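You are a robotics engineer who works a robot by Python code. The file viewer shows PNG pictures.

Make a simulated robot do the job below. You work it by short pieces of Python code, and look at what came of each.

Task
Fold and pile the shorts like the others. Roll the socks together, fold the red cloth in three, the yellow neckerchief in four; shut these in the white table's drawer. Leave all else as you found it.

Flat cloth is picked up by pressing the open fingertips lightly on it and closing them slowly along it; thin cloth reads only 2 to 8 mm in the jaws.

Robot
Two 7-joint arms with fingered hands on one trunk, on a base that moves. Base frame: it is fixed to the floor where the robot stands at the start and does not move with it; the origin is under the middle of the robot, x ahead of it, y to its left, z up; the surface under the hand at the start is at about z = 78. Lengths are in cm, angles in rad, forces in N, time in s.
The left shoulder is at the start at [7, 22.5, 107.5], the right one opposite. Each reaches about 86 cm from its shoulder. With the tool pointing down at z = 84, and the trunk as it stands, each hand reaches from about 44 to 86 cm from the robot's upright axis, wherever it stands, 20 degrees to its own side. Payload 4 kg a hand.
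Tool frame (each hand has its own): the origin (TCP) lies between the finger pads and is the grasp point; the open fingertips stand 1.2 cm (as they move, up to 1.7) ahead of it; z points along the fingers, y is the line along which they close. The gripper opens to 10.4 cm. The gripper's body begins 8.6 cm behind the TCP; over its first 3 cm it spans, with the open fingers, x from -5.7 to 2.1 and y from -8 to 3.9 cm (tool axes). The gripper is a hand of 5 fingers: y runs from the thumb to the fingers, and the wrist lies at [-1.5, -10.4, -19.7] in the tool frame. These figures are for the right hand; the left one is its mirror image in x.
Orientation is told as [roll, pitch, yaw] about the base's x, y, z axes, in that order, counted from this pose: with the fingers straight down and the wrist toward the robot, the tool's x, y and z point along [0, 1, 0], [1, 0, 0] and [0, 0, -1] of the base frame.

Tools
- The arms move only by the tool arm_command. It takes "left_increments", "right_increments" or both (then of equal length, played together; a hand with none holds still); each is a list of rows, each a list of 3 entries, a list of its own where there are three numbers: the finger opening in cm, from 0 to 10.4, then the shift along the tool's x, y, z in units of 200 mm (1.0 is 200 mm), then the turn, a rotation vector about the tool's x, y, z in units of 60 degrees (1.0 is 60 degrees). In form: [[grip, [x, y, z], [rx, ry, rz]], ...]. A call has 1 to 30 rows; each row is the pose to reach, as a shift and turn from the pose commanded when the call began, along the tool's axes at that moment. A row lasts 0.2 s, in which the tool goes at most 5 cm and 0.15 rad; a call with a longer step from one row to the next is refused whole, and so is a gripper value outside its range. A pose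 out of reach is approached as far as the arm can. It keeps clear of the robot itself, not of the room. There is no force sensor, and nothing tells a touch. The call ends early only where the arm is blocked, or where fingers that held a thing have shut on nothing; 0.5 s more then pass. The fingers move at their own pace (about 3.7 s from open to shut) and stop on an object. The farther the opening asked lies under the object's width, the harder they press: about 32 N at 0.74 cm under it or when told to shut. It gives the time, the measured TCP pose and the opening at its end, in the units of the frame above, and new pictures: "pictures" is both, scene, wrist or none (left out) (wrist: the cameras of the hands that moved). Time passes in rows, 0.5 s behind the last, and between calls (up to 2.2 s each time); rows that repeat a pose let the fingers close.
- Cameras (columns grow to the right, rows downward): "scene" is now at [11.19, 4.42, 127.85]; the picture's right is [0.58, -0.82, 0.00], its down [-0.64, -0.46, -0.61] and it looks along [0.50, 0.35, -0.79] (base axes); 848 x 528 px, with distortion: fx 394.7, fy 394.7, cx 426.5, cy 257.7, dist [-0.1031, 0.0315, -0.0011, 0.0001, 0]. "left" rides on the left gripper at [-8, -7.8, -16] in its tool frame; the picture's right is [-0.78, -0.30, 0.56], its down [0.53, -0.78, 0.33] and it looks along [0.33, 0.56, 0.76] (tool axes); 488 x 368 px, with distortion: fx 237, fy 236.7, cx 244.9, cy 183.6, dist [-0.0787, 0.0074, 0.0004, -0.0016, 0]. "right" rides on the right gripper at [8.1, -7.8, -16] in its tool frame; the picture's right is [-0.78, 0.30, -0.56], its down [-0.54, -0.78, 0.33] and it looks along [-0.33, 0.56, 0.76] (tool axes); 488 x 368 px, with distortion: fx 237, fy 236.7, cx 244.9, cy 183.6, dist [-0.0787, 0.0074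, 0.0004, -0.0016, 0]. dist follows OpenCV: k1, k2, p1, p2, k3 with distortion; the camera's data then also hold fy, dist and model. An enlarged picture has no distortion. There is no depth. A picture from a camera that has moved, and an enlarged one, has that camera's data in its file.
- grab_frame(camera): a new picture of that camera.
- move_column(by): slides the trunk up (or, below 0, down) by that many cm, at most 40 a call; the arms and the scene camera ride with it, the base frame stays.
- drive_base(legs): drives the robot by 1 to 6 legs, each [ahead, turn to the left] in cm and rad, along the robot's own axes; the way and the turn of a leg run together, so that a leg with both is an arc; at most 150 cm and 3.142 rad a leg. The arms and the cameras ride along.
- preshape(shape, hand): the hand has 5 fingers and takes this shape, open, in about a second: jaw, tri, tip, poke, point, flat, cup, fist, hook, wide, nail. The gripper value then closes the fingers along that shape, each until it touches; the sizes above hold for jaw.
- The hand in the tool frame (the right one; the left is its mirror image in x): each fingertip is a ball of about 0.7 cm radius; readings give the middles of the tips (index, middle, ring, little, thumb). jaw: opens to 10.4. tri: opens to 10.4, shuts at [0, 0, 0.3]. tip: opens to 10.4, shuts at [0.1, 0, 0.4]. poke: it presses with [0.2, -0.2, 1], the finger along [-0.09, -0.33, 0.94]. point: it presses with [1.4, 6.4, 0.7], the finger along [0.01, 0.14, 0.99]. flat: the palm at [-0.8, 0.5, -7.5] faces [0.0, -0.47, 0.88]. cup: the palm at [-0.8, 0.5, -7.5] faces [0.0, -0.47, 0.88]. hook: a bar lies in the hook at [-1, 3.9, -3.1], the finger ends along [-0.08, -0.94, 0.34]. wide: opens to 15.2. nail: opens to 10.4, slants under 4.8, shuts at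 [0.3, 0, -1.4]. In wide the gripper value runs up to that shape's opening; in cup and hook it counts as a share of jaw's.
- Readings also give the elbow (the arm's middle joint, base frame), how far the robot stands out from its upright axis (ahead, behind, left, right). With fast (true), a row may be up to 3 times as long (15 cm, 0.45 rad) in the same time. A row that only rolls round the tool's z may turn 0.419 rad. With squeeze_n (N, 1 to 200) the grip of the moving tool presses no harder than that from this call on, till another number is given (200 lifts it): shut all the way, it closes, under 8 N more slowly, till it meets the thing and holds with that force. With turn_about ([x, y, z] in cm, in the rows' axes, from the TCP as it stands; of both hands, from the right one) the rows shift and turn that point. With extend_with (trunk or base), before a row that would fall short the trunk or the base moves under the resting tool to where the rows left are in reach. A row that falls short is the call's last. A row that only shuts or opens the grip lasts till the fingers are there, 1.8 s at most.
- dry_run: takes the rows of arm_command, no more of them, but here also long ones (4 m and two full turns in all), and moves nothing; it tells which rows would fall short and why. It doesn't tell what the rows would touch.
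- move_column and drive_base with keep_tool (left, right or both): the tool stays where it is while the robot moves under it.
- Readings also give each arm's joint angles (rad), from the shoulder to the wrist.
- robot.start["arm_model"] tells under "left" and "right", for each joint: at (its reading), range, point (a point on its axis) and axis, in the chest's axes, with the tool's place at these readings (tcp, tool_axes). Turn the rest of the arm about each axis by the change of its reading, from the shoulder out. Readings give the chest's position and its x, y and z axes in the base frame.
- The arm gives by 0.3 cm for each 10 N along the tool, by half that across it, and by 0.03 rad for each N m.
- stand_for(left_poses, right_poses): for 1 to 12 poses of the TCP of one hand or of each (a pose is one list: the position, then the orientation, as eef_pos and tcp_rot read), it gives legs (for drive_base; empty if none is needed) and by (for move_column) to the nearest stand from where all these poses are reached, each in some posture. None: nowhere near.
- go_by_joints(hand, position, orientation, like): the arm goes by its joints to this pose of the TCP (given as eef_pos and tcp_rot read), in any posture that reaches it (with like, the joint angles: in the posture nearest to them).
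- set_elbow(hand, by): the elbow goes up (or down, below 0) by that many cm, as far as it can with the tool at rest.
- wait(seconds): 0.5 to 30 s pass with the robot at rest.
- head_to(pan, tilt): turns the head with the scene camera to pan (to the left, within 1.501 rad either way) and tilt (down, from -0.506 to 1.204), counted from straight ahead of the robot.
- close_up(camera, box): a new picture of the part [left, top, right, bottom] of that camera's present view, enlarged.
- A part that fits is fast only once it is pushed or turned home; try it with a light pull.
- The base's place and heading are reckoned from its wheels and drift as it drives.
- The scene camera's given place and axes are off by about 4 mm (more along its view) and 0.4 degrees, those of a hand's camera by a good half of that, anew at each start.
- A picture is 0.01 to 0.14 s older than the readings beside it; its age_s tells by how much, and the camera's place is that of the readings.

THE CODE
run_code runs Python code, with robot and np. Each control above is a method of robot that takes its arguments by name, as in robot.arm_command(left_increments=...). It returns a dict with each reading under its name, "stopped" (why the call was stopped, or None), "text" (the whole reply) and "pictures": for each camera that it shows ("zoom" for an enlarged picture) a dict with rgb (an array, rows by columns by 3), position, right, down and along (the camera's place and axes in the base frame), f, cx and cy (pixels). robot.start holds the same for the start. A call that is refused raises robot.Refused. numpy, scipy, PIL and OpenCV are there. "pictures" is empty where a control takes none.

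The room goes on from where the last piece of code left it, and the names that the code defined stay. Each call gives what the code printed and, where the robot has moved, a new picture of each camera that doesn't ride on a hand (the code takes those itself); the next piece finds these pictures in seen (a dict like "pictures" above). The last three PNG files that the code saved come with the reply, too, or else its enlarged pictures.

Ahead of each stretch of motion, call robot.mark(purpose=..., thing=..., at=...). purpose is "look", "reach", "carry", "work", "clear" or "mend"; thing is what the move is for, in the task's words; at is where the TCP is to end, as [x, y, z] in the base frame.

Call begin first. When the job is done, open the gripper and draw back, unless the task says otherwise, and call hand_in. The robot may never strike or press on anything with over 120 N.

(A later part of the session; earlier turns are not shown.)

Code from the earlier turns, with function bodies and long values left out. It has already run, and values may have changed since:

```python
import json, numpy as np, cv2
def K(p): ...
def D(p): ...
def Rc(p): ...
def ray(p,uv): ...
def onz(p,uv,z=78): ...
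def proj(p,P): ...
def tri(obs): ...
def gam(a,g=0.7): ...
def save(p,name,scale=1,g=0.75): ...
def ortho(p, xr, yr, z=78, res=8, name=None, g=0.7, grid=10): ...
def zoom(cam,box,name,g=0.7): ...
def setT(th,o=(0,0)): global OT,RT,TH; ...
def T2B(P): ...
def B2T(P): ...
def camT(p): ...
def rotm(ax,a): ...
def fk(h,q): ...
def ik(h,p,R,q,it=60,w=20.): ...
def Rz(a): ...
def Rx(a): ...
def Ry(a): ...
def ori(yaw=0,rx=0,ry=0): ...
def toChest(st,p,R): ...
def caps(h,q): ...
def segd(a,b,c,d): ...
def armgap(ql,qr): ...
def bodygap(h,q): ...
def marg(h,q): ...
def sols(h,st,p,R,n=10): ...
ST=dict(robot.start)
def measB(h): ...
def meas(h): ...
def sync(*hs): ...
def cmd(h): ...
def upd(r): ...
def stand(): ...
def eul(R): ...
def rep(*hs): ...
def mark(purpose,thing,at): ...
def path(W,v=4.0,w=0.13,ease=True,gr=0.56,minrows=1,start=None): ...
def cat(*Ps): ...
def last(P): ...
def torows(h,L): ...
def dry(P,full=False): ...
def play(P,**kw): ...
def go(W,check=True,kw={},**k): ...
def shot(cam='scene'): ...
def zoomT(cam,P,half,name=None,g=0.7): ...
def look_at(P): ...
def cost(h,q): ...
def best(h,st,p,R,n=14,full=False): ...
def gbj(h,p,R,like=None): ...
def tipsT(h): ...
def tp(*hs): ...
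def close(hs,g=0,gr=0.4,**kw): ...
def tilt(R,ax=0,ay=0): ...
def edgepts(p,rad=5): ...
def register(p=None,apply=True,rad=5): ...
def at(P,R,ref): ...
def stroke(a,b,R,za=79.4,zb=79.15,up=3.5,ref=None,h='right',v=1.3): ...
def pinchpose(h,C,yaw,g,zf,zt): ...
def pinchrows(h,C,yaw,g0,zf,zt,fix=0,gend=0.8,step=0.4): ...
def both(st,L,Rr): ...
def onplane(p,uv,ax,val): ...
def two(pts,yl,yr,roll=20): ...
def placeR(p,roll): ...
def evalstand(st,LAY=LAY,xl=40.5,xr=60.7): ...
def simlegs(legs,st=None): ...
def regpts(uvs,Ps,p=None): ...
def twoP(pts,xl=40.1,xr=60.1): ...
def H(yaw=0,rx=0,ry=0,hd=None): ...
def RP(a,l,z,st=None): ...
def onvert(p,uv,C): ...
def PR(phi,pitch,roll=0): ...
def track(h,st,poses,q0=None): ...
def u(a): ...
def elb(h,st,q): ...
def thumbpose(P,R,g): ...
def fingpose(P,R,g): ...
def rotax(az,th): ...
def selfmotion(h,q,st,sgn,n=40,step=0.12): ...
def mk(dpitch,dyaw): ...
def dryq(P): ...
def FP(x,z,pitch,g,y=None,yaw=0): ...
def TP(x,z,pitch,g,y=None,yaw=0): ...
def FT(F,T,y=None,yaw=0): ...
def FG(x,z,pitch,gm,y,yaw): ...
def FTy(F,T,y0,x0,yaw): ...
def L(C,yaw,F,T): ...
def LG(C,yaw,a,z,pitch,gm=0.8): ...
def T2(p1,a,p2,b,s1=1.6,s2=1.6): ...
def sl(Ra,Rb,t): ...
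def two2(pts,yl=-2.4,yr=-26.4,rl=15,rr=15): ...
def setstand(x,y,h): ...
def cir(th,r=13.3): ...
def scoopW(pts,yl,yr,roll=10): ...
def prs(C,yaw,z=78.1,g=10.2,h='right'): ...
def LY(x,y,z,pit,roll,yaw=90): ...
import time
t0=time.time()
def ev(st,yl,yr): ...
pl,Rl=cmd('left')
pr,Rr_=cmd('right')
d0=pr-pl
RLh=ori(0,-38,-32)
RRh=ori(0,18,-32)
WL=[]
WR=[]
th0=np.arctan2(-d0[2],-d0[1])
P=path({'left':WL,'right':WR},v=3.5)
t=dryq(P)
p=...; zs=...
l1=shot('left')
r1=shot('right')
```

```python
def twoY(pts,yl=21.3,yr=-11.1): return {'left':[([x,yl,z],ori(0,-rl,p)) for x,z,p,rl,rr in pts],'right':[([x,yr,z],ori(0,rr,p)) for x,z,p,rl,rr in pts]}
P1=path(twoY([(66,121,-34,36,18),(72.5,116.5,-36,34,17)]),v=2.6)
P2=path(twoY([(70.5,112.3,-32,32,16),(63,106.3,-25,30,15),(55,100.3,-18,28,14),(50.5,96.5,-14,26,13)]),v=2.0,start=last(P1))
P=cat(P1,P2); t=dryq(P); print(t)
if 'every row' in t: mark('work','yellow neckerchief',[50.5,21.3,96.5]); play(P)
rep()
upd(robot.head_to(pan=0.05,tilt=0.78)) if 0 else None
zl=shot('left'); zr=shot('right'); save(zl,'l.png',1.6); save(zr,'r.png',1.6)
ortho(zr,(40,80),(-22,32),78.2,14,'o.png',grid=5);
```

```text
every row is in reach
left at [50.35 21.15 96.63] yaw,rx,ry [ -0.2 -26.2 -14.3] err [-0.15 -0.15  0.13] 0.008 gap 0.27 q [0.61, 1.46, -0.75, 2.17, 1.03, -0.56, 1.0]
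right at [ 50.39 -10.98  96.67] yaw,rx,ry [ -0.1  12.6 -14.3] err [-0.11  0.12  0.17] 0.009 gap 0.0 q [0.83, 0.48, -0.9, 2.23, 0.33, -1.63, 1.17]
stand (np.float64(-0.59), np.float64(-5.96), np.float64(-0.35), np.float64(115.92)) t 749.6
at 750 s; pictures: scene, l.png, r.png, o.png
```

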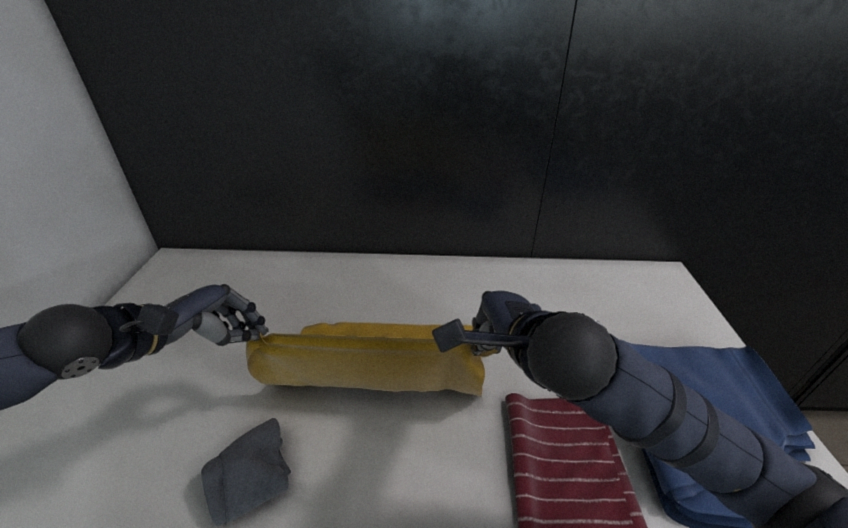

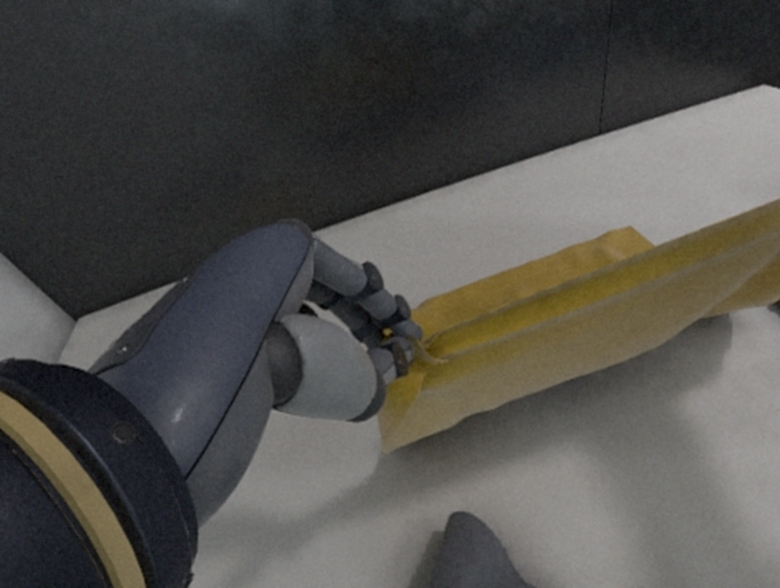

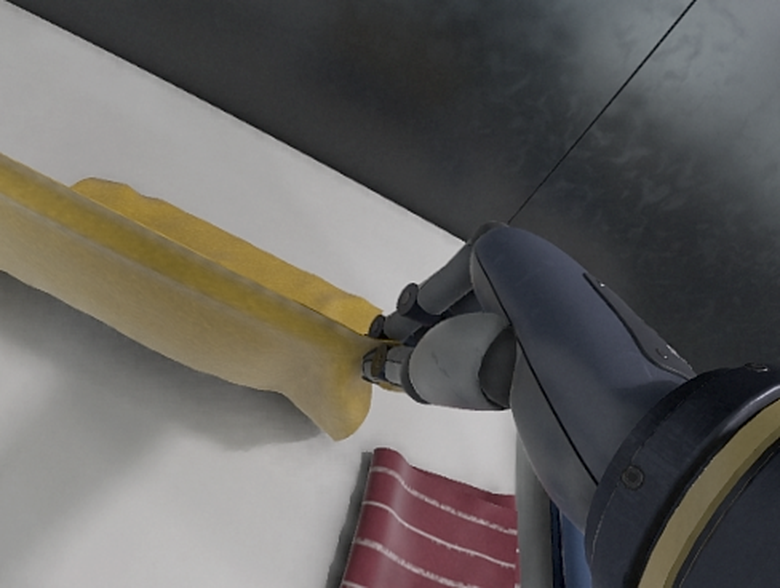

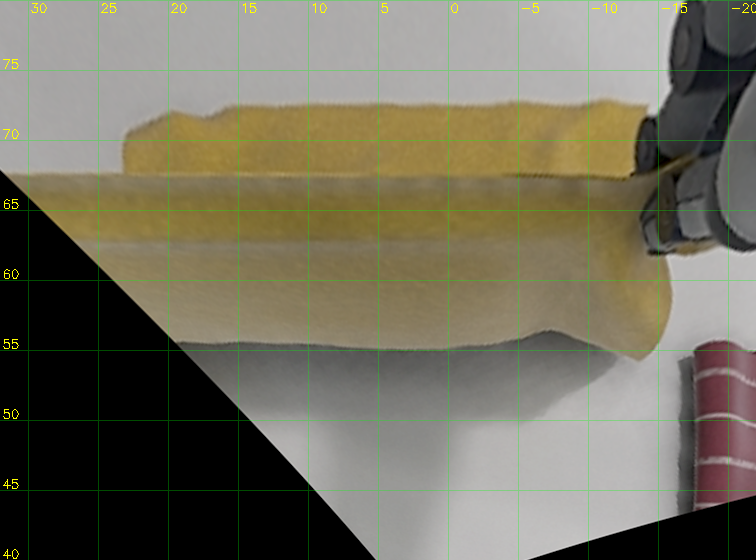

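```python
za=zoomT('scene',(70,19,78),45,'zs.png'); zb=zoomT('right',(70,19,78),40,'zr.png'); zc=zoomT('left',(71,-12,78),45,'zl.png')
print(onz(za,[(424,263)],78.2))
st=stand()
for X_,p_ in [(70.6,0),(70.6,10),(70.6,18),(66.7,22)]:
    print(X_,p_,both(st,([X_,21,80.8],ori(0,-15,p_)),([X_,-11.8,80.8],ori(0,8,p_))))
```

```text
[69.74671974 19.11871839 78.2       ]
70.6 0 (0.5, 17.3, 24.0)
70.6 10 (0.43, 17.3, 24.6)
70.6 18 (0.42, 17.3, 26.3)
66.7 22 (0.44, 17.3, 25.1)
at 750 s; pictures: zs.png, zr.png, zl.png
```

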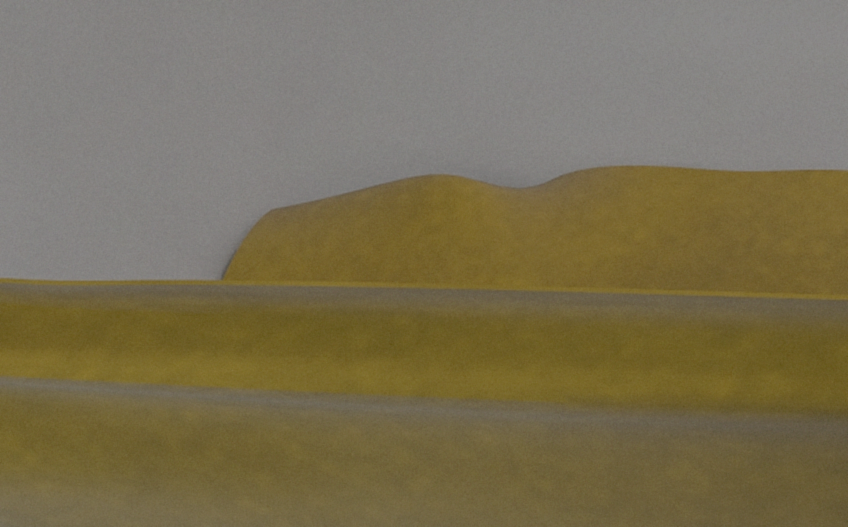

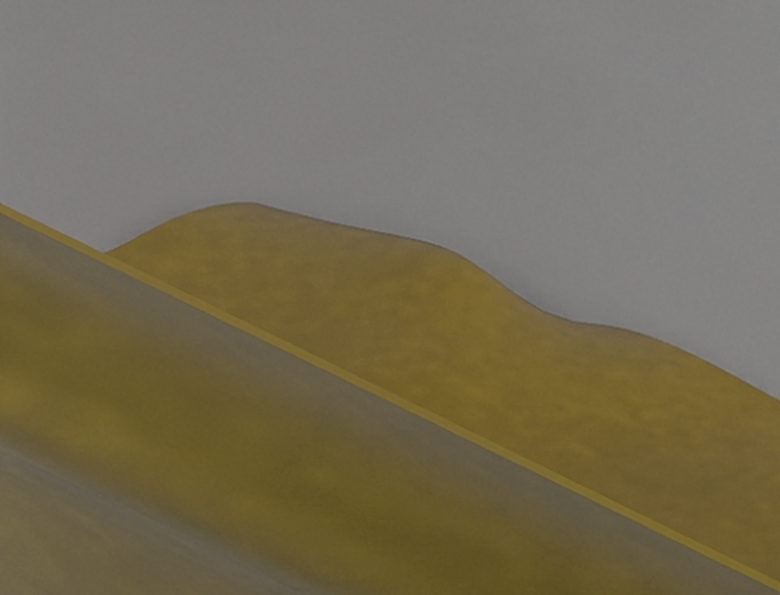

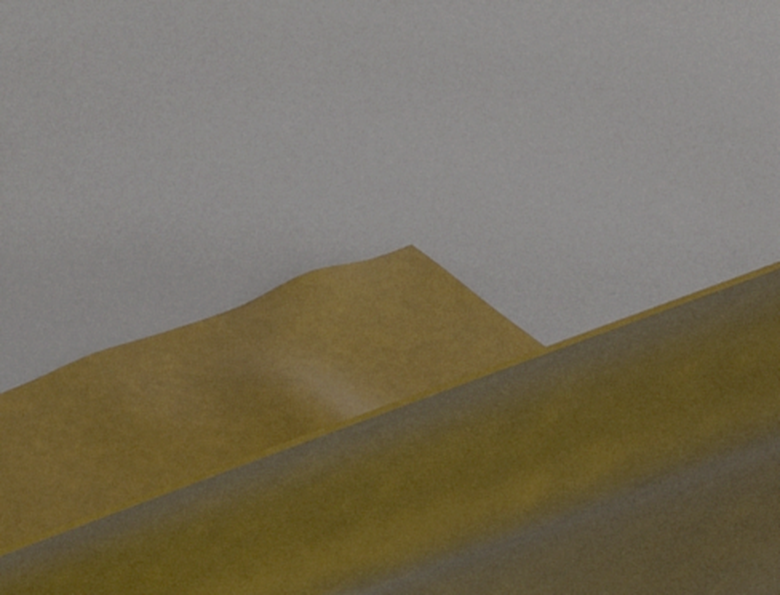

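```python
P=path(twoY([(55,95.7,-10,24,12),(60.5,93,-3,22,11),(65.6,88.7,5,20,10),(69,84.2,13,17,8),(70.3,80.9,20,15,7)],21.0,-11.4),v=2.2); t=dryq(P); print(t)
for h in P:
    tr=track(h,stand(),[(p,R) for p,R,g in P[h]],ST[h+'_joint angles']); print(h,[ (np.round(q,2).tolist(),round(e,2)) for q,e in tr[-1:]])
if 'every row' in t: mark('work','yellow neckerchief',[70.3,21,80.9]); play(P)
rep()
zs=zoomT('scene',(63,5,79),140,'zs.png'); zoomT('left',(69,16,80),110,'zl.png'); zoomT('right',(69,-7,80),110,'zr.png');
```

```text
every row is in reach
left [([1.2, 0.39, -0.98, 0.52, 1.24, -1.17, 0.13], np.float64(0.01))]
right [([1.24, -0.08, -0.87, 0.37, 0.78, -1.18, 0.41], np.float64(0.01))]
left at [70.28 20.86 81.03] yaw,rx,ry [ -0.1 -15.6  19.9] err [-0.02 -0.14  0.13] 0.01 gap 0.27 q [1.19, 0.4, -0.95, 0.53, 1.22, -1.17, 0.13]
right at [ 70.26 -11.16  81.29] yaw,rx,ry [ 0.2  7.  19.7] err [-0.04  0.24  0.39] 0.006 gap 0.0 q [1.23, -0.07, -0.85, 0.41, 0.75, -1.2, 0.43]
stand (np.float64(-0.57), np.float64(-5.98), np.float64(-0.35), np.float64(115.96)) t 753.3
at 753 s; pictures: scene, zs.png, zl.png, zr.png
```

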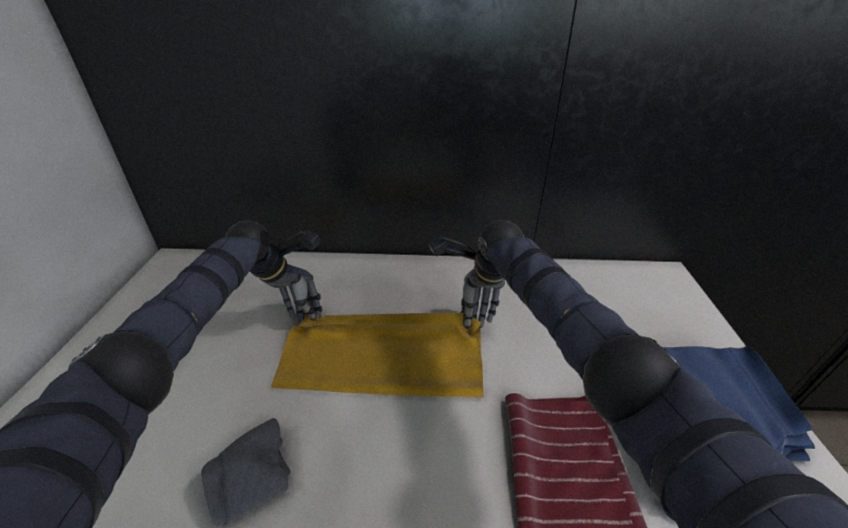

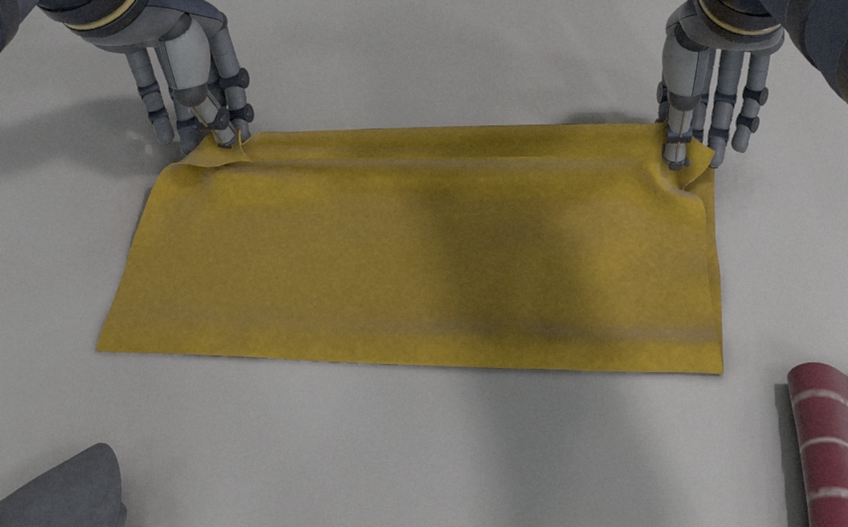

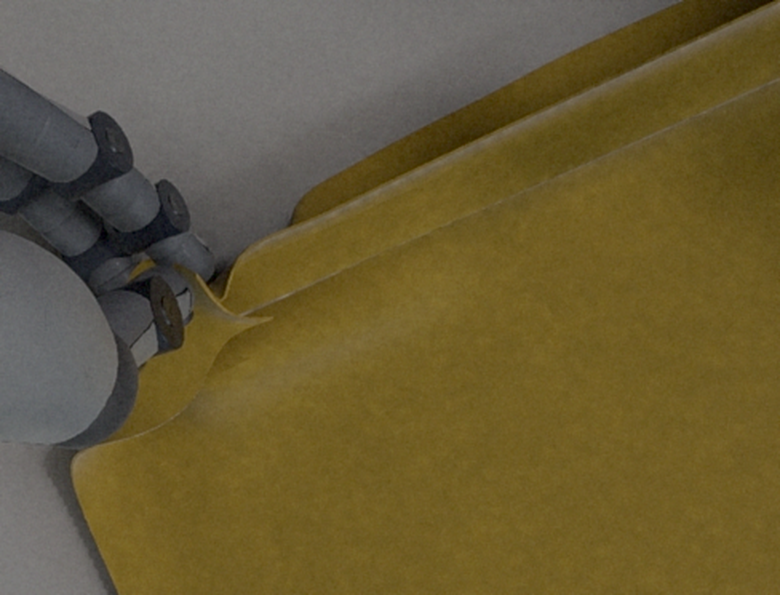

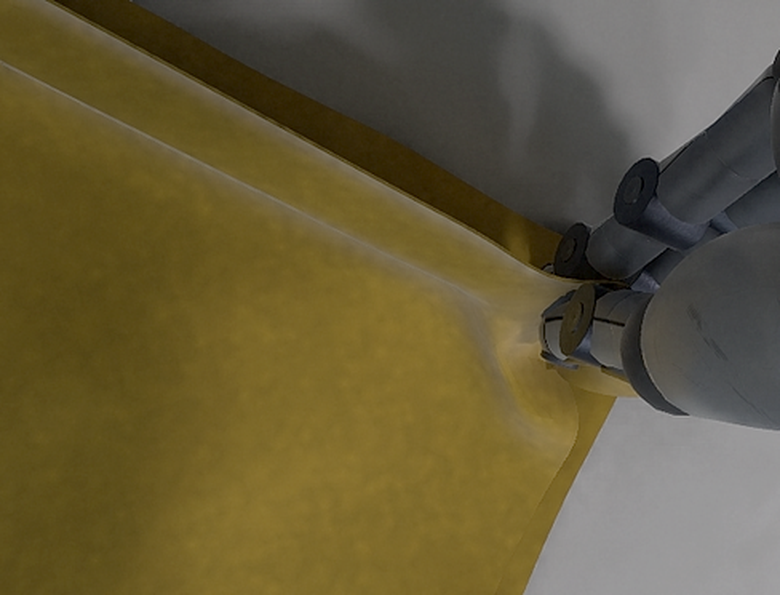

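```python
zl=zoomT('left',(69,16,80),110); zr=zoomT('right',(69,-7,80),110)
print('bottom hem L',onz(zl,np.array([(293,218),(305,195),(450,120),(680,0)])/1.6,78.2).round(1))
print('bottom hem R',onz(zr,np.array([(135,0),(350,115),(520,212),(615,400),(525,590)])/1.6,78.2).round(1))
print('fold',onz(zs,[(97,351),(400,365),(722,374)],78.6).round(1))
print('top hem',onz(zl,np.array([(260,240),(500,130),(775,5)])/1.6,81.8).round(1),onz(zs,[(260,133),(450,127),(650,123)],81.8).round(1))
```

```text
bottom hem L [[71.7 16.9 78.2]
 [72.1 16.3 78.2]
 [72.3 12.  78.2]
 [72.6  5.4 78.2]]
bottom hem R [[ 72.3   2.   78.2]
 [ 72.4  -3.7  78.2]
 [ 72.4  -8.9  78.2]
 [ 69.  -13.7  78.2]
 [ 63.7 -13.7  78.2]]
fold [[ 55.1  24.7  78.6]
 [ 54.9   5.9  78.6]
 [ 55.2 -13.6  78.6]]
top hem [[71.1 17.9 81.8]
 [71.1 12.1 81.8]
 [71.1  5.9 81.8]] [[71.2 18.3 81.8]
 [72.4  4.8 81.8]
 [73.5 -9.5 81.8]]
at 753 s; pictures: 1305_zoom.png, 1307_zoom.png
```

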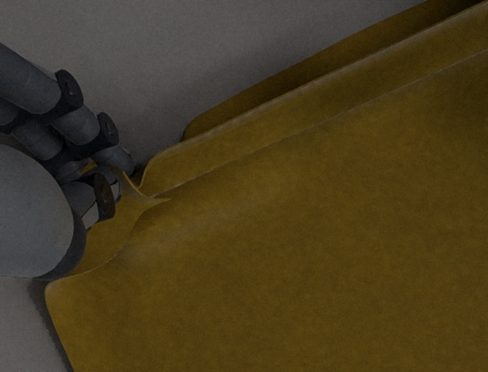

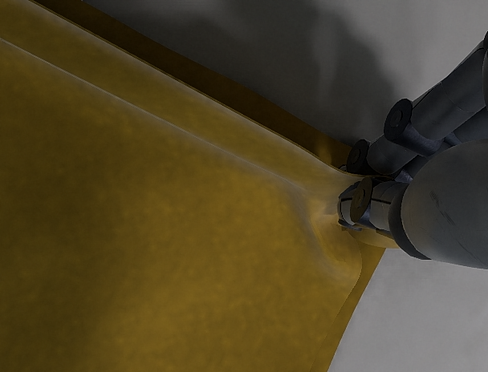

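```python
W={'left':[([70.0,21.2,80.7],ori(0,-15,19),2.2),([70.0,25,81.2],ori(0,-15,16),3.2),([66,29,89],ori(0,-10,0),4.5)],
   'right':[([70.0,-11.6,80.7],ori(0,7,19),2.2),([69.8,-15.3,81.4],ori(0,7,15),3.2),([66,-15.5,88],ori(15,4,2),4.5)]}
P=path(W,v=2.2); t=dryq(P); print(t)
if 'every row' in t:
    mark('clear','yellow neckerchief',[66,29,89]); play(P)
rep()
zs=zoomT('scene',(63,5,79),130,'zs.png'); ortho(zs,(44,82),(-22,32),78.4,14,'o.png',grid=5); zoomT('left',(69,20,78),80,'zl.png');
```

```text
every row is in reach
left at [65.81 28.98 89.11] yaw,rx,ry [  0.1 -10.1  -0.1] err [-0.19 -0.02  0.11] 0.003 gap 4.41 q [1.0, 0.92, -0.9, 1.36, 1.14, -1.02, 0.39]
right at [ 65.88 -15.49  88.12] yaw,rx,ry [15.   4.1  2. ] err [-0.12  0.01  0.12] 0.002 gap 4.49 q [1.09, 0.44, -1.04, 1.39, 0.82, -1.19, 0.56]
stand (np.float64(-0.58), np.float64(-5.96), np.float64(-0.35), np.float64(115.88)) t 756.4
at 756 s; pictures: scene, zs.png, o.png, zl.png
```

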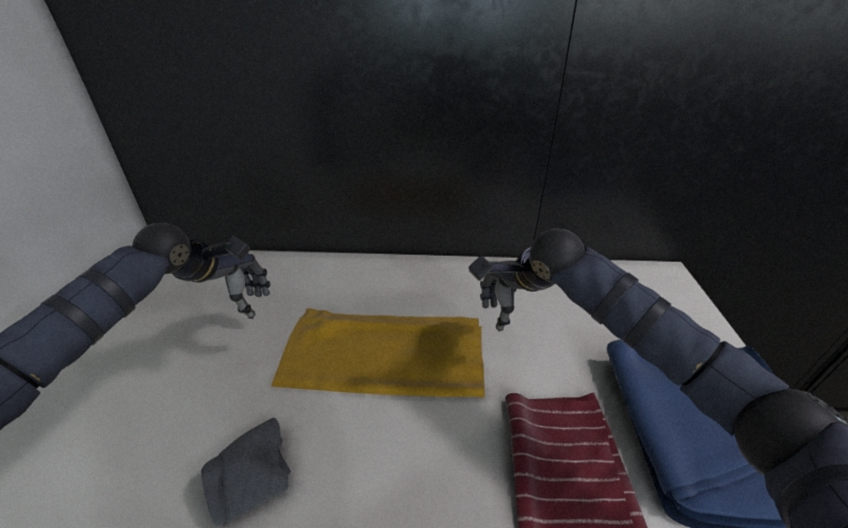

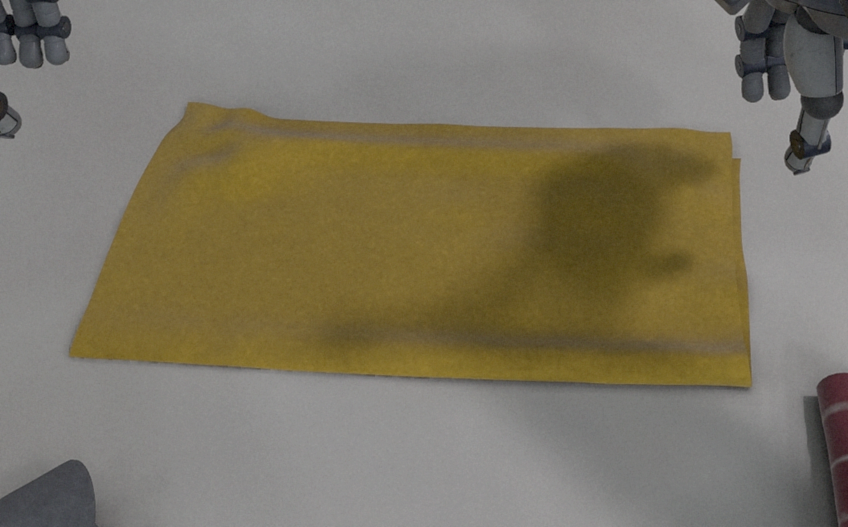

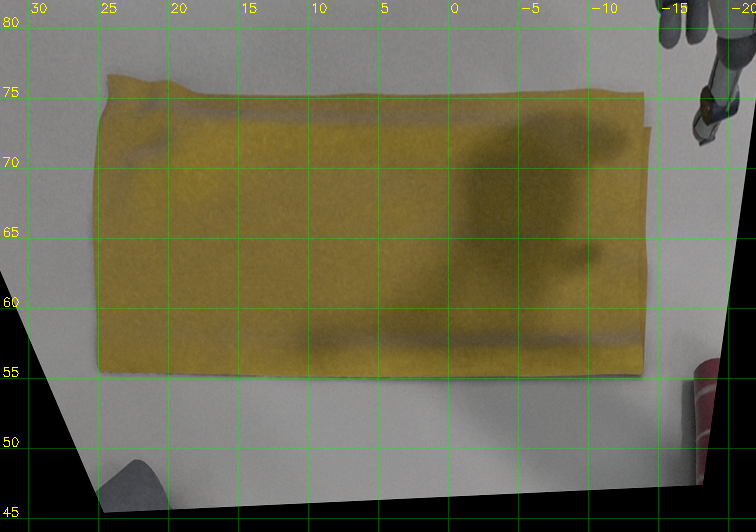

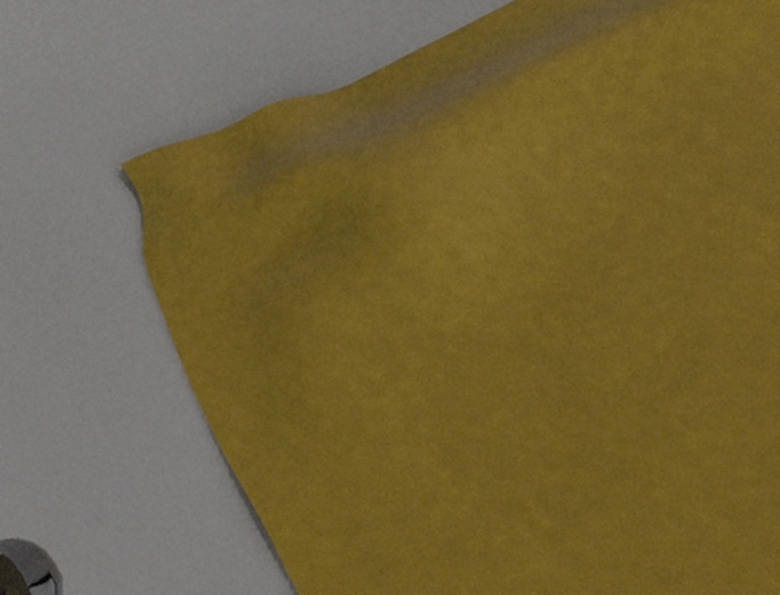

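```python
for X_ in (-14,-17,-20):
    st=(X_,-6,0,116); o=[]
    for x,z,p_,g,r_ in [(22.5,70.6,-97,7.6,22),(27.8,70.6,-103,8,22),(22.4,76.6,-92,0.4,22),(25,86,-70,0.4,22),(40,94,-25,0.4,22)]:
        o.append(both(st,thumbpose([x,6.6,z],ori(0,-r_,p_),g)[:2],thumbpose([x,-6.6,z],ori(0,r_,p_),g)[:2]))
    for p_ in (5,18): o.append(both(st,([56.3,6.6,80.8],ori(0,-22,p_)),([56.3,-6.6,80.8],ori(0,22,p_))))
    print(X_,o)
```

```text
-14 [(0.49, 4.4, 4.7), (0.39, 4.4, 6.9), (0.54, 4.4, 3.6), (0.39, 4.4, 3.8), (0.3, 4.4, 17.9), (0.46, 4.2, 23.4), (0.47, 4.2, 26.7)]
-17 [(0.42, 4.4, 7.6), (0.39, 4.4, 6.3), (0.51, 4.4, 6.6), (0.44, 4.4, 6.5), (0.41, 4.4, 18.2), (0.5, 4.2, 26.5), '-R']
-20 [(0.5, 4.4, 6.5), (0.38, 4.4, 7.3), (0.46, 4.4, 9.3), (0.49, 4.4, 9.2), (0.52, 4.4, 20.3), (0.2, 4.2, 24.0), 'LR']
at 756 s; pictures: none, as the robot has not moved
```

```python
zp=77.72
p0=prs((63.4,5.3),70,zp)
P1=path({'right':[([64.5,-5,87],ori(45,2,1),7.5),(p0[0]+[0,-1,4.5],ori(66),10.0),(p0[0]+[0,0,1.4],p0[1],10.2)]},w=0.14)
P1b=path({'right':[p0]},v=0.7,start=last(P1))
P2=path({'right':[prs((63.2,5.6),45,zp),prs((62.4,4.6),15,zp),prs((60.5,2.5),-10,zp),prs((58,0.9),-23,zp)]},v=1.5,w=0.085,start=last(P1b))
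t=dryq(cat(P1,P1b,P2)); print(t)
if 'every row' in t:
    mark('reach','yellow neckerchief',p0[0]); play(cat(P1,P1b)); rep('right'); print(tipsT('right').round(2))
    mark('carry','yellow neckerchief',P2['right'][-1][0]); play(P2); rep('right')
p=shot(); ortho(p,(30,88),(-26,32),78.4,12,'o.png',grid=5); save(shot('left'),'l.png',1.6)
```

```text
every row is in reach
right at [63.37  5.34 78.96] yaw,rx,ry [70.   0.7 -0.1] err [-0.03  0.04  0.21] 0.005 gap 10.22 q [1.18, -0.1, -1.29, 0.64, 1.49, -0.88, -0.69]
stand (np.float64(-0.59), np.float64(-5.96), np.float64(-0.35), np.float64(115.86)) t 759.9
[[64.7  10.88 78.71]
 [66.41 10.41 78.67]
 [67.99  9.91 78.9 ]
 [69.33  9.14 80.88]
 [61.25 -0.16 78.72]]
right at [57.99  0.98 79.03] yaw,rx,ry [-22.9  -0.   -0.7] err [-0.01  0.08  0.28] 0.007 gap 9.71 q [1.16, -0.05, -1.55, 1.2, 0.51, -1.53, 1.71]
stand (np.float64(-0.6), np.float64(-5.95), np.float64(-0.34), np.float64(115.94)) t 764.8
at 765 s; pictures: scene, o.png, l.png
```

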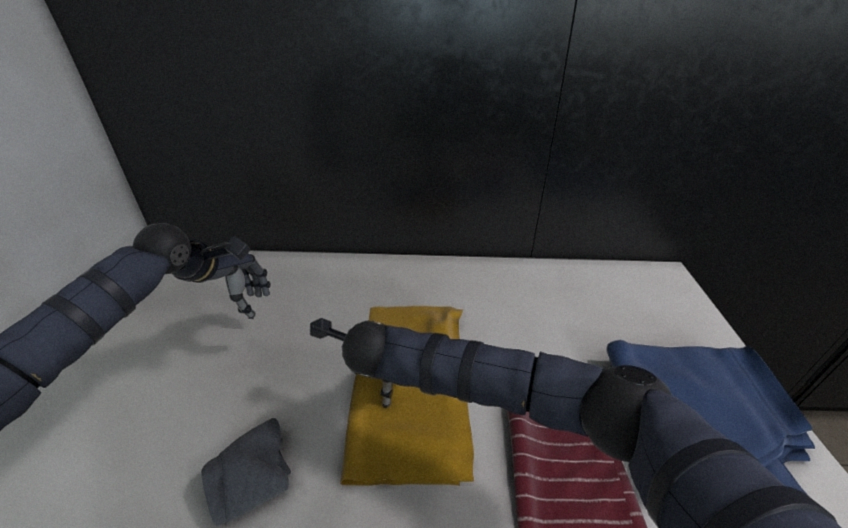

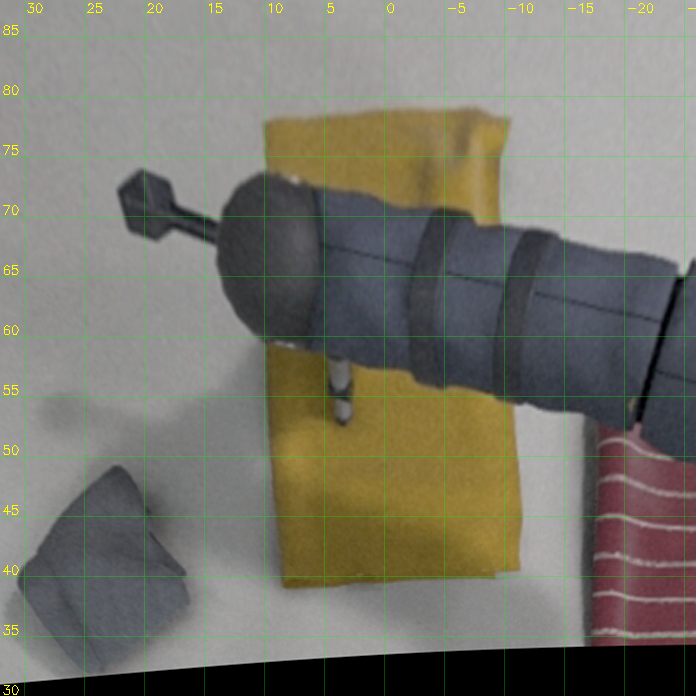

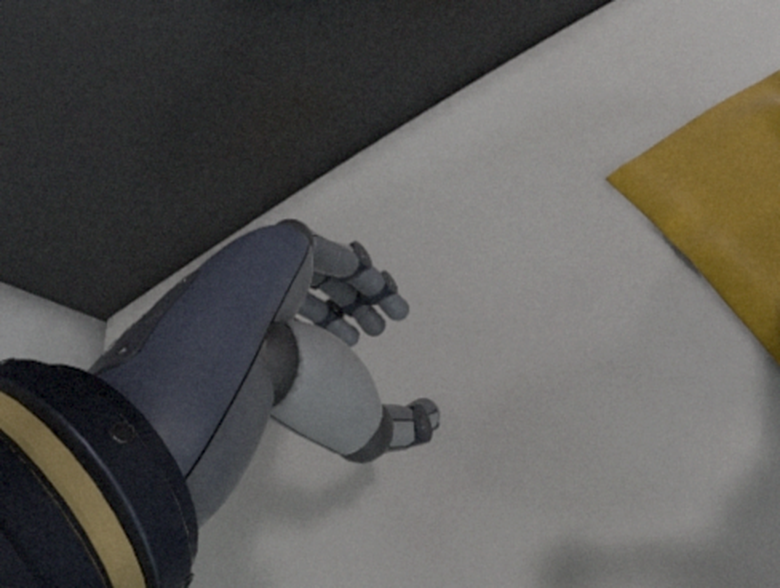

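```python
mark('carry','yellow neckerchief',[38.7,0.9,79])
pc0=cmd('right'); s0=np.array(stand()[:2])
upd(robot.drive_base(legs=[[-14,0]])); sync()
upd(robot.head_to(pan=0.05,tilt=0.85))
raw=robot.grab_frame(camera='scene')['pictures']['scene']; register(camT(raw),rad=2,apply=False)
rep()
p=shot(); ortho(p,(14,72),(-26,32),78.4,12,'o.png',grid=5);
```

```text
reg dX,dY,deg [-0.02 -0.11] 0.12 {'near': (9, -0.08), 'far': (69, 0.03), 'right': (32, -0.0), 'left': (0, 9.0)}
left at [52.08 28.82 89.08] yaw,rx,ry [ -0.2 -10.2   0. ] err [ 0.03  0.   -0.02] 0.002 gap 4.41 q [1.0, 0.92, -0.9, 1.35, 1.14, -1.02, 0.38]
right at [44.09  0.84 79.06] yaw,rx,ry [-23.   -0.3  -0.9] err [0.   0.   0.01] 0.002 gap 9.75 q [1.16, -0.05, -1.55, 1.2, 0.51, -1.54, 1.71]
stand (np.float64(-14.48), np.float64(-5.87), np.float64(-0.55), np.float64(115.94)) t 767.9
at 768 s; pictures: scene, o.png
```

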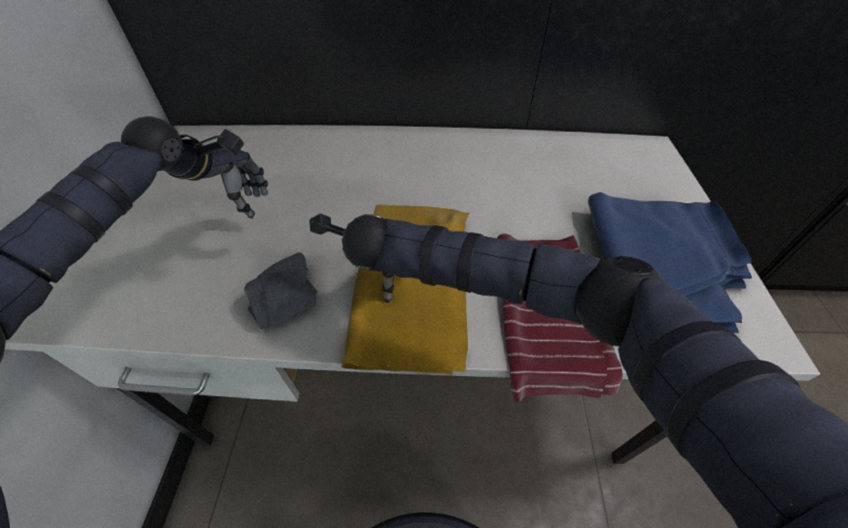

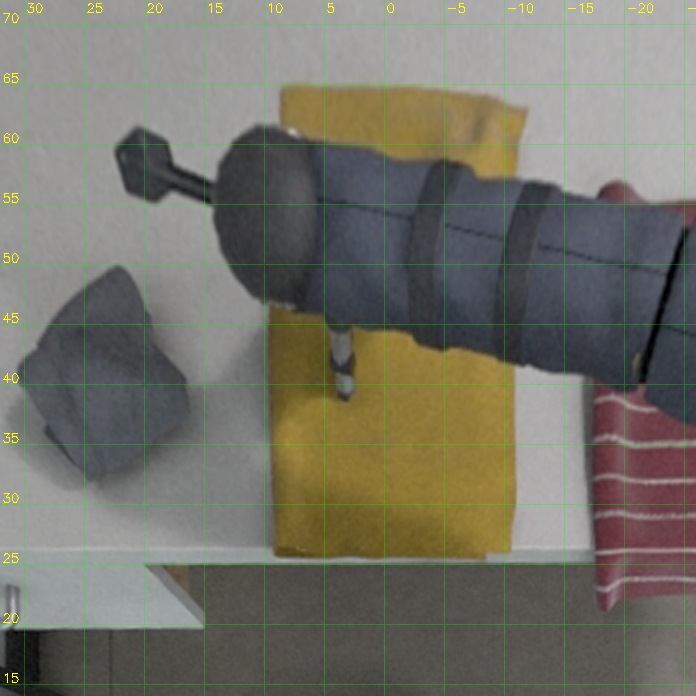

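```python
pc,Rc0=cmd('right')
pe=prs((38.8,0.85),-23,zp)
P1=path({'right':[pe]},v=1.3)
mark('carry','yellow neckerchief',pe[0]); play(P1)
RLs=lambda p,r=25: ori(0,-r,p); RRs=lambda p,r=25: ori(0,r,p)
W={'right':[(pe[0]+[0,0,3.5],pe[1],10.0),([33,-6,87],ori(-8,12,-25),8.5),([25.5,-9,86.5],RRs(-62),7.4),([21.5,-8,82],RRs(-85),7.4),([21.3,-7.0,75.6],RRs(-96),7.6)],
   'left':[([48,26,89.5],ori(0,-12,-8),4.8),([37,18,90],ori(0,-18,-32),5.8),([26,11,87],RLs(-64),6.8),([21.5,8.8,82],RLs(-85),7.4),([21.3,7.6,75.6],RLs(-96),7.6)]}
P=path(W,v=3.2); t=dryq(P); print(t)
for h in P:
    tr=track(h,stand(),[(p,R) for p,R,g in P[h]],ST[h+'_joint angles']); print(h,[ (np.round(q,2).tolist(),round(e,2)) for q,e in tr[::5]+tr[-1:]])
if 'every row' in t: mark('reach','yellow neckerchief',[21.3,-7,75.6]); play(P)
rep(); print(tipsT('left').round(1),tipsT('right').round(1))
zs=zoomT('scene',(36,0,78),150,'zs.png'); zl=zoomT('left',(25,3,75),100,'zl.png'); zr=zoomT('right',(25,-4,75),100,'zr.png')
```

```text
every row is in reach
right [([1.11, -0.0, -1.55, 1.42, 0.48, -1.68, 1.8], np.float64(0.0)), ([1.17, 0.25, -1.6, 1.92, 0.31, -1.71, 1.87], np.float64(0.01)), ([1.09, 0.53, -2.0, 2.25, -0.55, -1.63, 2.08], np.float64(0.0)), ([0.95, 0.51, -2.3, 2.04, -1.33, -1.77, 2.15], np.float64(0.0)), ([0.61, 0.27, -2.23, 1.27, -1.71, -1.98, 2.28], np.float64(0.01)), ([0.57, 0.25, -2.19, 1.18, -1.74, -1.98, 2.32], np.float64(0.01))]
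left [([0.97, 0.94, -0.9, 1.42, 1.12, -0.99, 0.42], np.float64(0.0)), ([0.49, 1.22, -0.76, 2.08, 0.44, -0.64, 1.18], np.float64(0.0)), ([-0.31, 1.01, -0.34, 2.31, -0.78, -0.49, 1.8], np.float64(0.01)), ([-0.49, 0.77, -0.5, 2.07, -2.27, -0.75, 2.76], np.float64(0.01)), ([-0.23, 0.49, -0.74, 1.35, -2.72, -1.45, 2.93], np.float64(0.01)), ([-0.2, 0.46, -0.75, 1.26, -2.74, -1.51, 2.94], np.float64(0.0))]
left at [21.31  7.61 75.59] yaw,rx,ry [  0.  -24.7 -95.9] err [ 0.01  0.01 -0.01] 0.006 gap 7.49 q [-0.35, 0.22, -0.3, 1.27, -0.01, 1.45, 0.09]
right at [21.28 -6.97 75.57] yaw,rx,ry [ -0.2  25.  -96. ] err [-0.02  0.03 -0.03] 0.004 gap 7.68 q [0.41, 0.33, -1.89, 1.18, -1.98, -1.81, 2.38]
stand (np.float64(-14.49), np.float64(-5.88), np.float64(-0.55), np.float64(115.93)) t 776.2
[[21.   6.9 80. ]
 [21.6  8.4 80.1]
 [22.  10.1 80.2]
 [21.5 12.  80.1]
 [22.   7.4 71.2]] [[ 21.   -6.3  80. ]
 [ 21.7  -7.8  80.1]
 [ 21.9  -9.4  80.3]
 [ 21.3 -11.6  80.2]
 [ 22.   -6.9  71. ]]
at 776 s; pictures: scene, zs.png, zl.png, zr.png
```

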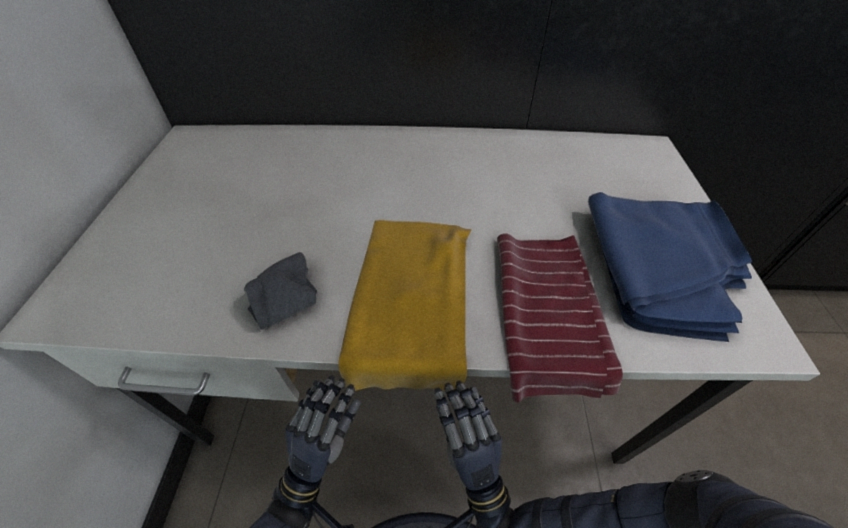

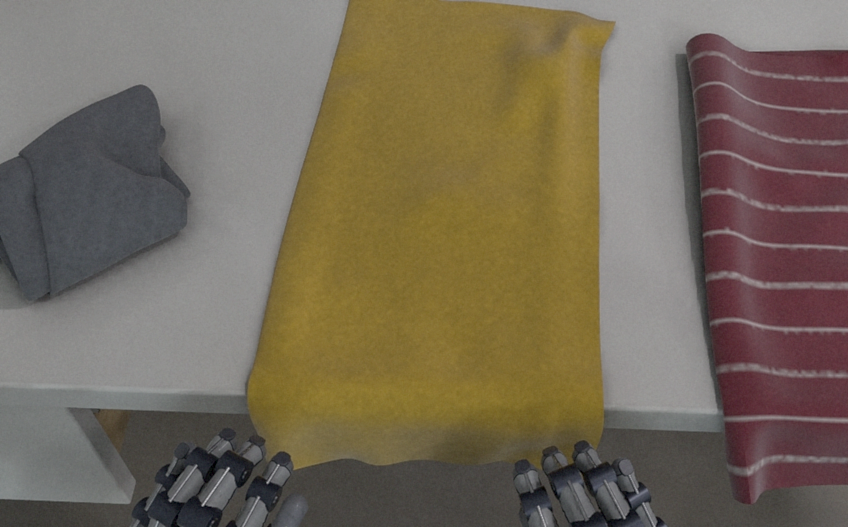

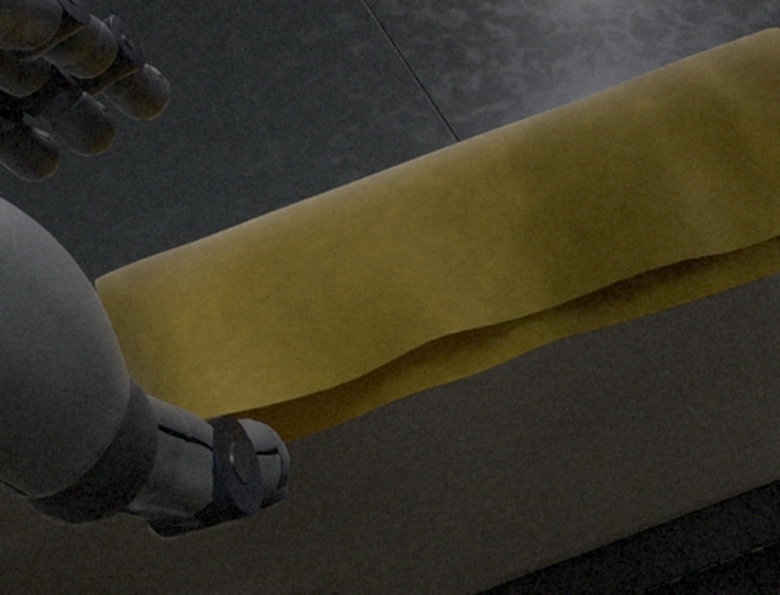

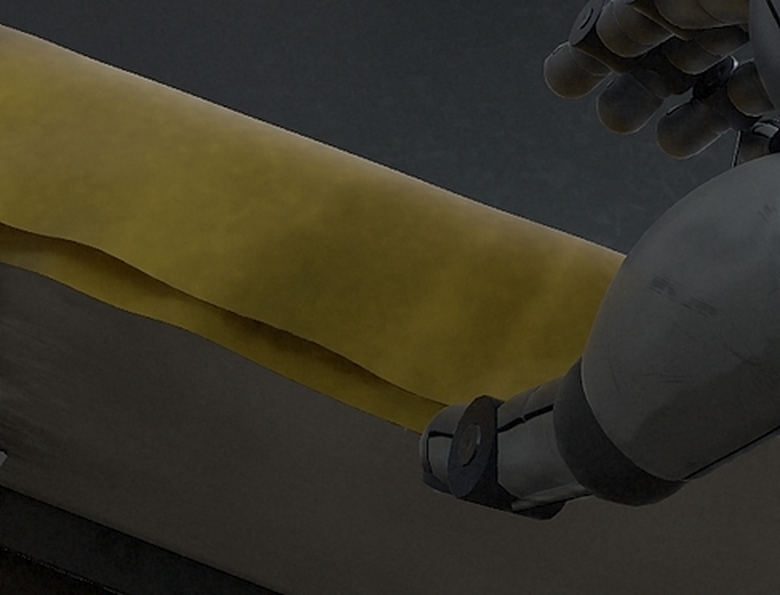

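```python
print('arch',T2(zl,(440,337),zr,(85,243)),T2(zl,(440,337),zs,(350,459),1.6,1))
for x in (25,26): 
    print(x,'inner L',onplane(zl,np.array([(290,441),(420,392),(560,340),(770,280)])/1.6,0,x).tolist(),'inner R',onplane(zr,np.array([(420,432),(300,385),(150,318),(10,263)])/1.6,0,x).tolist())
print('outer',onplane(zl,np.array([(210,417),(350,382)])/1.6,0,24.5).tolist(),onplane(zr,np.array([(445,405),(300,335)])/1.6,0,24.5).tolist())
zs2=zoomT('scene',(42,0,78),170); ortho(zs2,(16,66),(-18,18),78.4,16,'o.png',grid=5);
```

```text
arch (array([23.25,  2.51, 72.77]), [0.03, 0.03]) (array([24.49,  3.17, 73.33]), [0.95, 0.95])
25 inner L [[25.0, 6.3, 72.33], [25.0, 3.12, 72.34], [25.0, -0.32, 72.33], [25.0, -5.22, 71.94]] inner R [[25.0, -5.7, 72.05], [25.0, -2.78, 72.1], [25.0, 1.01, 72.33], [25.0, 4.51, 72.4]]
26 inner L [[26.0, 6.27, 72.64], [26.0, 2.93, 72.64], [26.0, -0.68, 72.63], [26.0, -5.81, 72.23]] inner R [[26.0, -5.66, 72.35], [26.0, -2.6, 72.4], [26.0, 1.37, 72.64], [26.0, 5.03, 72.7]]
outer [[24.5, 7.84, 73.31], [24.5, 4.55, 72.94]] [[24.5, -6.02, 72.64], [24.5, -2.36, 72.98]]
at 776 s; pictures: o.png
```

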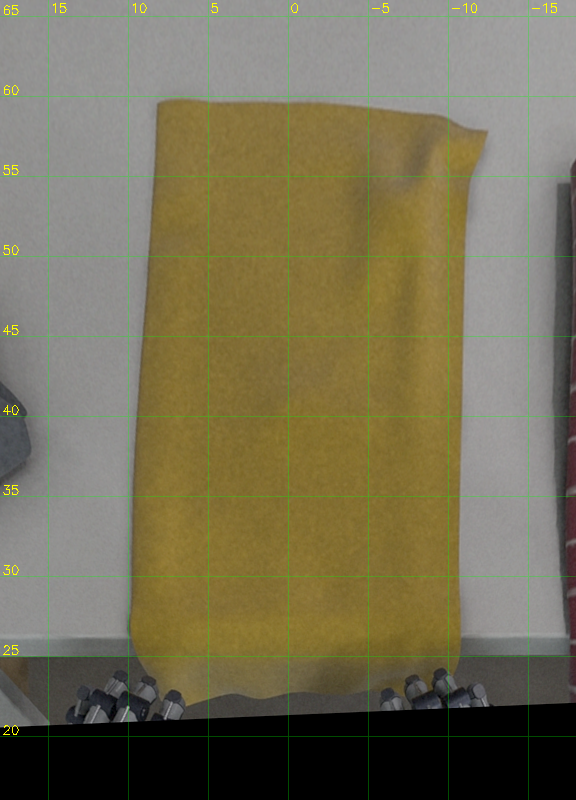

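```python
W=scoopW([(25.3,70.6,-101,7.8),(27.6,70.8,-103,7.7),(27.5,72.8,-103,5.9),(25.2,73.3,-103,5.0),(23.3,74.9,-100,3.6)],7.0,-6.1,25)
P=path(W,v=1.3); t=dryq(P); print(t)
print([(p+R@np.array([2.8,g/2+0.7,0.0]))[[0,2]].round(1).tolist() for p,R,g in P['left']])
if 'every row' in t:
    mark('reach','yellow neckerchief',P['left'][-1][0]); play(P)
rep(); print(tipsT('left').round(1),tipsT('right').round(1))
zs=zoomT('scene',(26,0,77),90,'zs.png'); zl=zoomT('left',(23.5,4,75.5),90,'zl.png'); zr=zoomT('right',(23.5,-4,75.5),90,'zr.png')
```

```text
every row is in reach
[[22.3, 80.1], [23.0, 80.0], [24.0, 79.9], [25.2, 79.9], [26.4, 79.9], [26.5, 79.9], [26.6, 80.1], [26.7, 80.2], [26.5, 80.1], [25.0, 79.9], [24.2, 79.7], [23.6, 79.8], [23.4, 79.9], [23.3, 80.0]]
left at [22.64  7.09 77.38] yaw,rx,ry [  -0.1  -24.9 -100. ] err [ 0.05 -0.03  0.02] 0.002 gap 3.39 q [-0.3, 0.23, -0.33, 1.27, 0.0, 1.47, 0.05]
right at [22.6  -6.23 77.38] yaw,rx,ry [  0.1  24.9 -99.9] err [0.01 0.   0.02] 0.003 gap 3.31 q [0.41, 0.32, -1.81, 1.18, -2.06, -1.78, 2.37]
stand (np.float64(-14.49), np.float64(-5.9), np.float64(-0.55), np.float64(115.98)) t 779.5
[[22.3  6.3 79.9]
 [23.   7.9 80. ]
 [23.3  9.5 80.1]
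 [22.9 11.5 80.2]
 [23.4  6.9 74.8]] [[ 22.4  -5.5  79.9]
 [ 23.   -7.1  80.1]
 [ 23.3  -8.6  80. ]
 [ 22.8 -10.5  80.2]
 [ 23.4  -6.1  75. ]]
at 780 s; pictures: scene, zs.png, zl.png, zr.png
```

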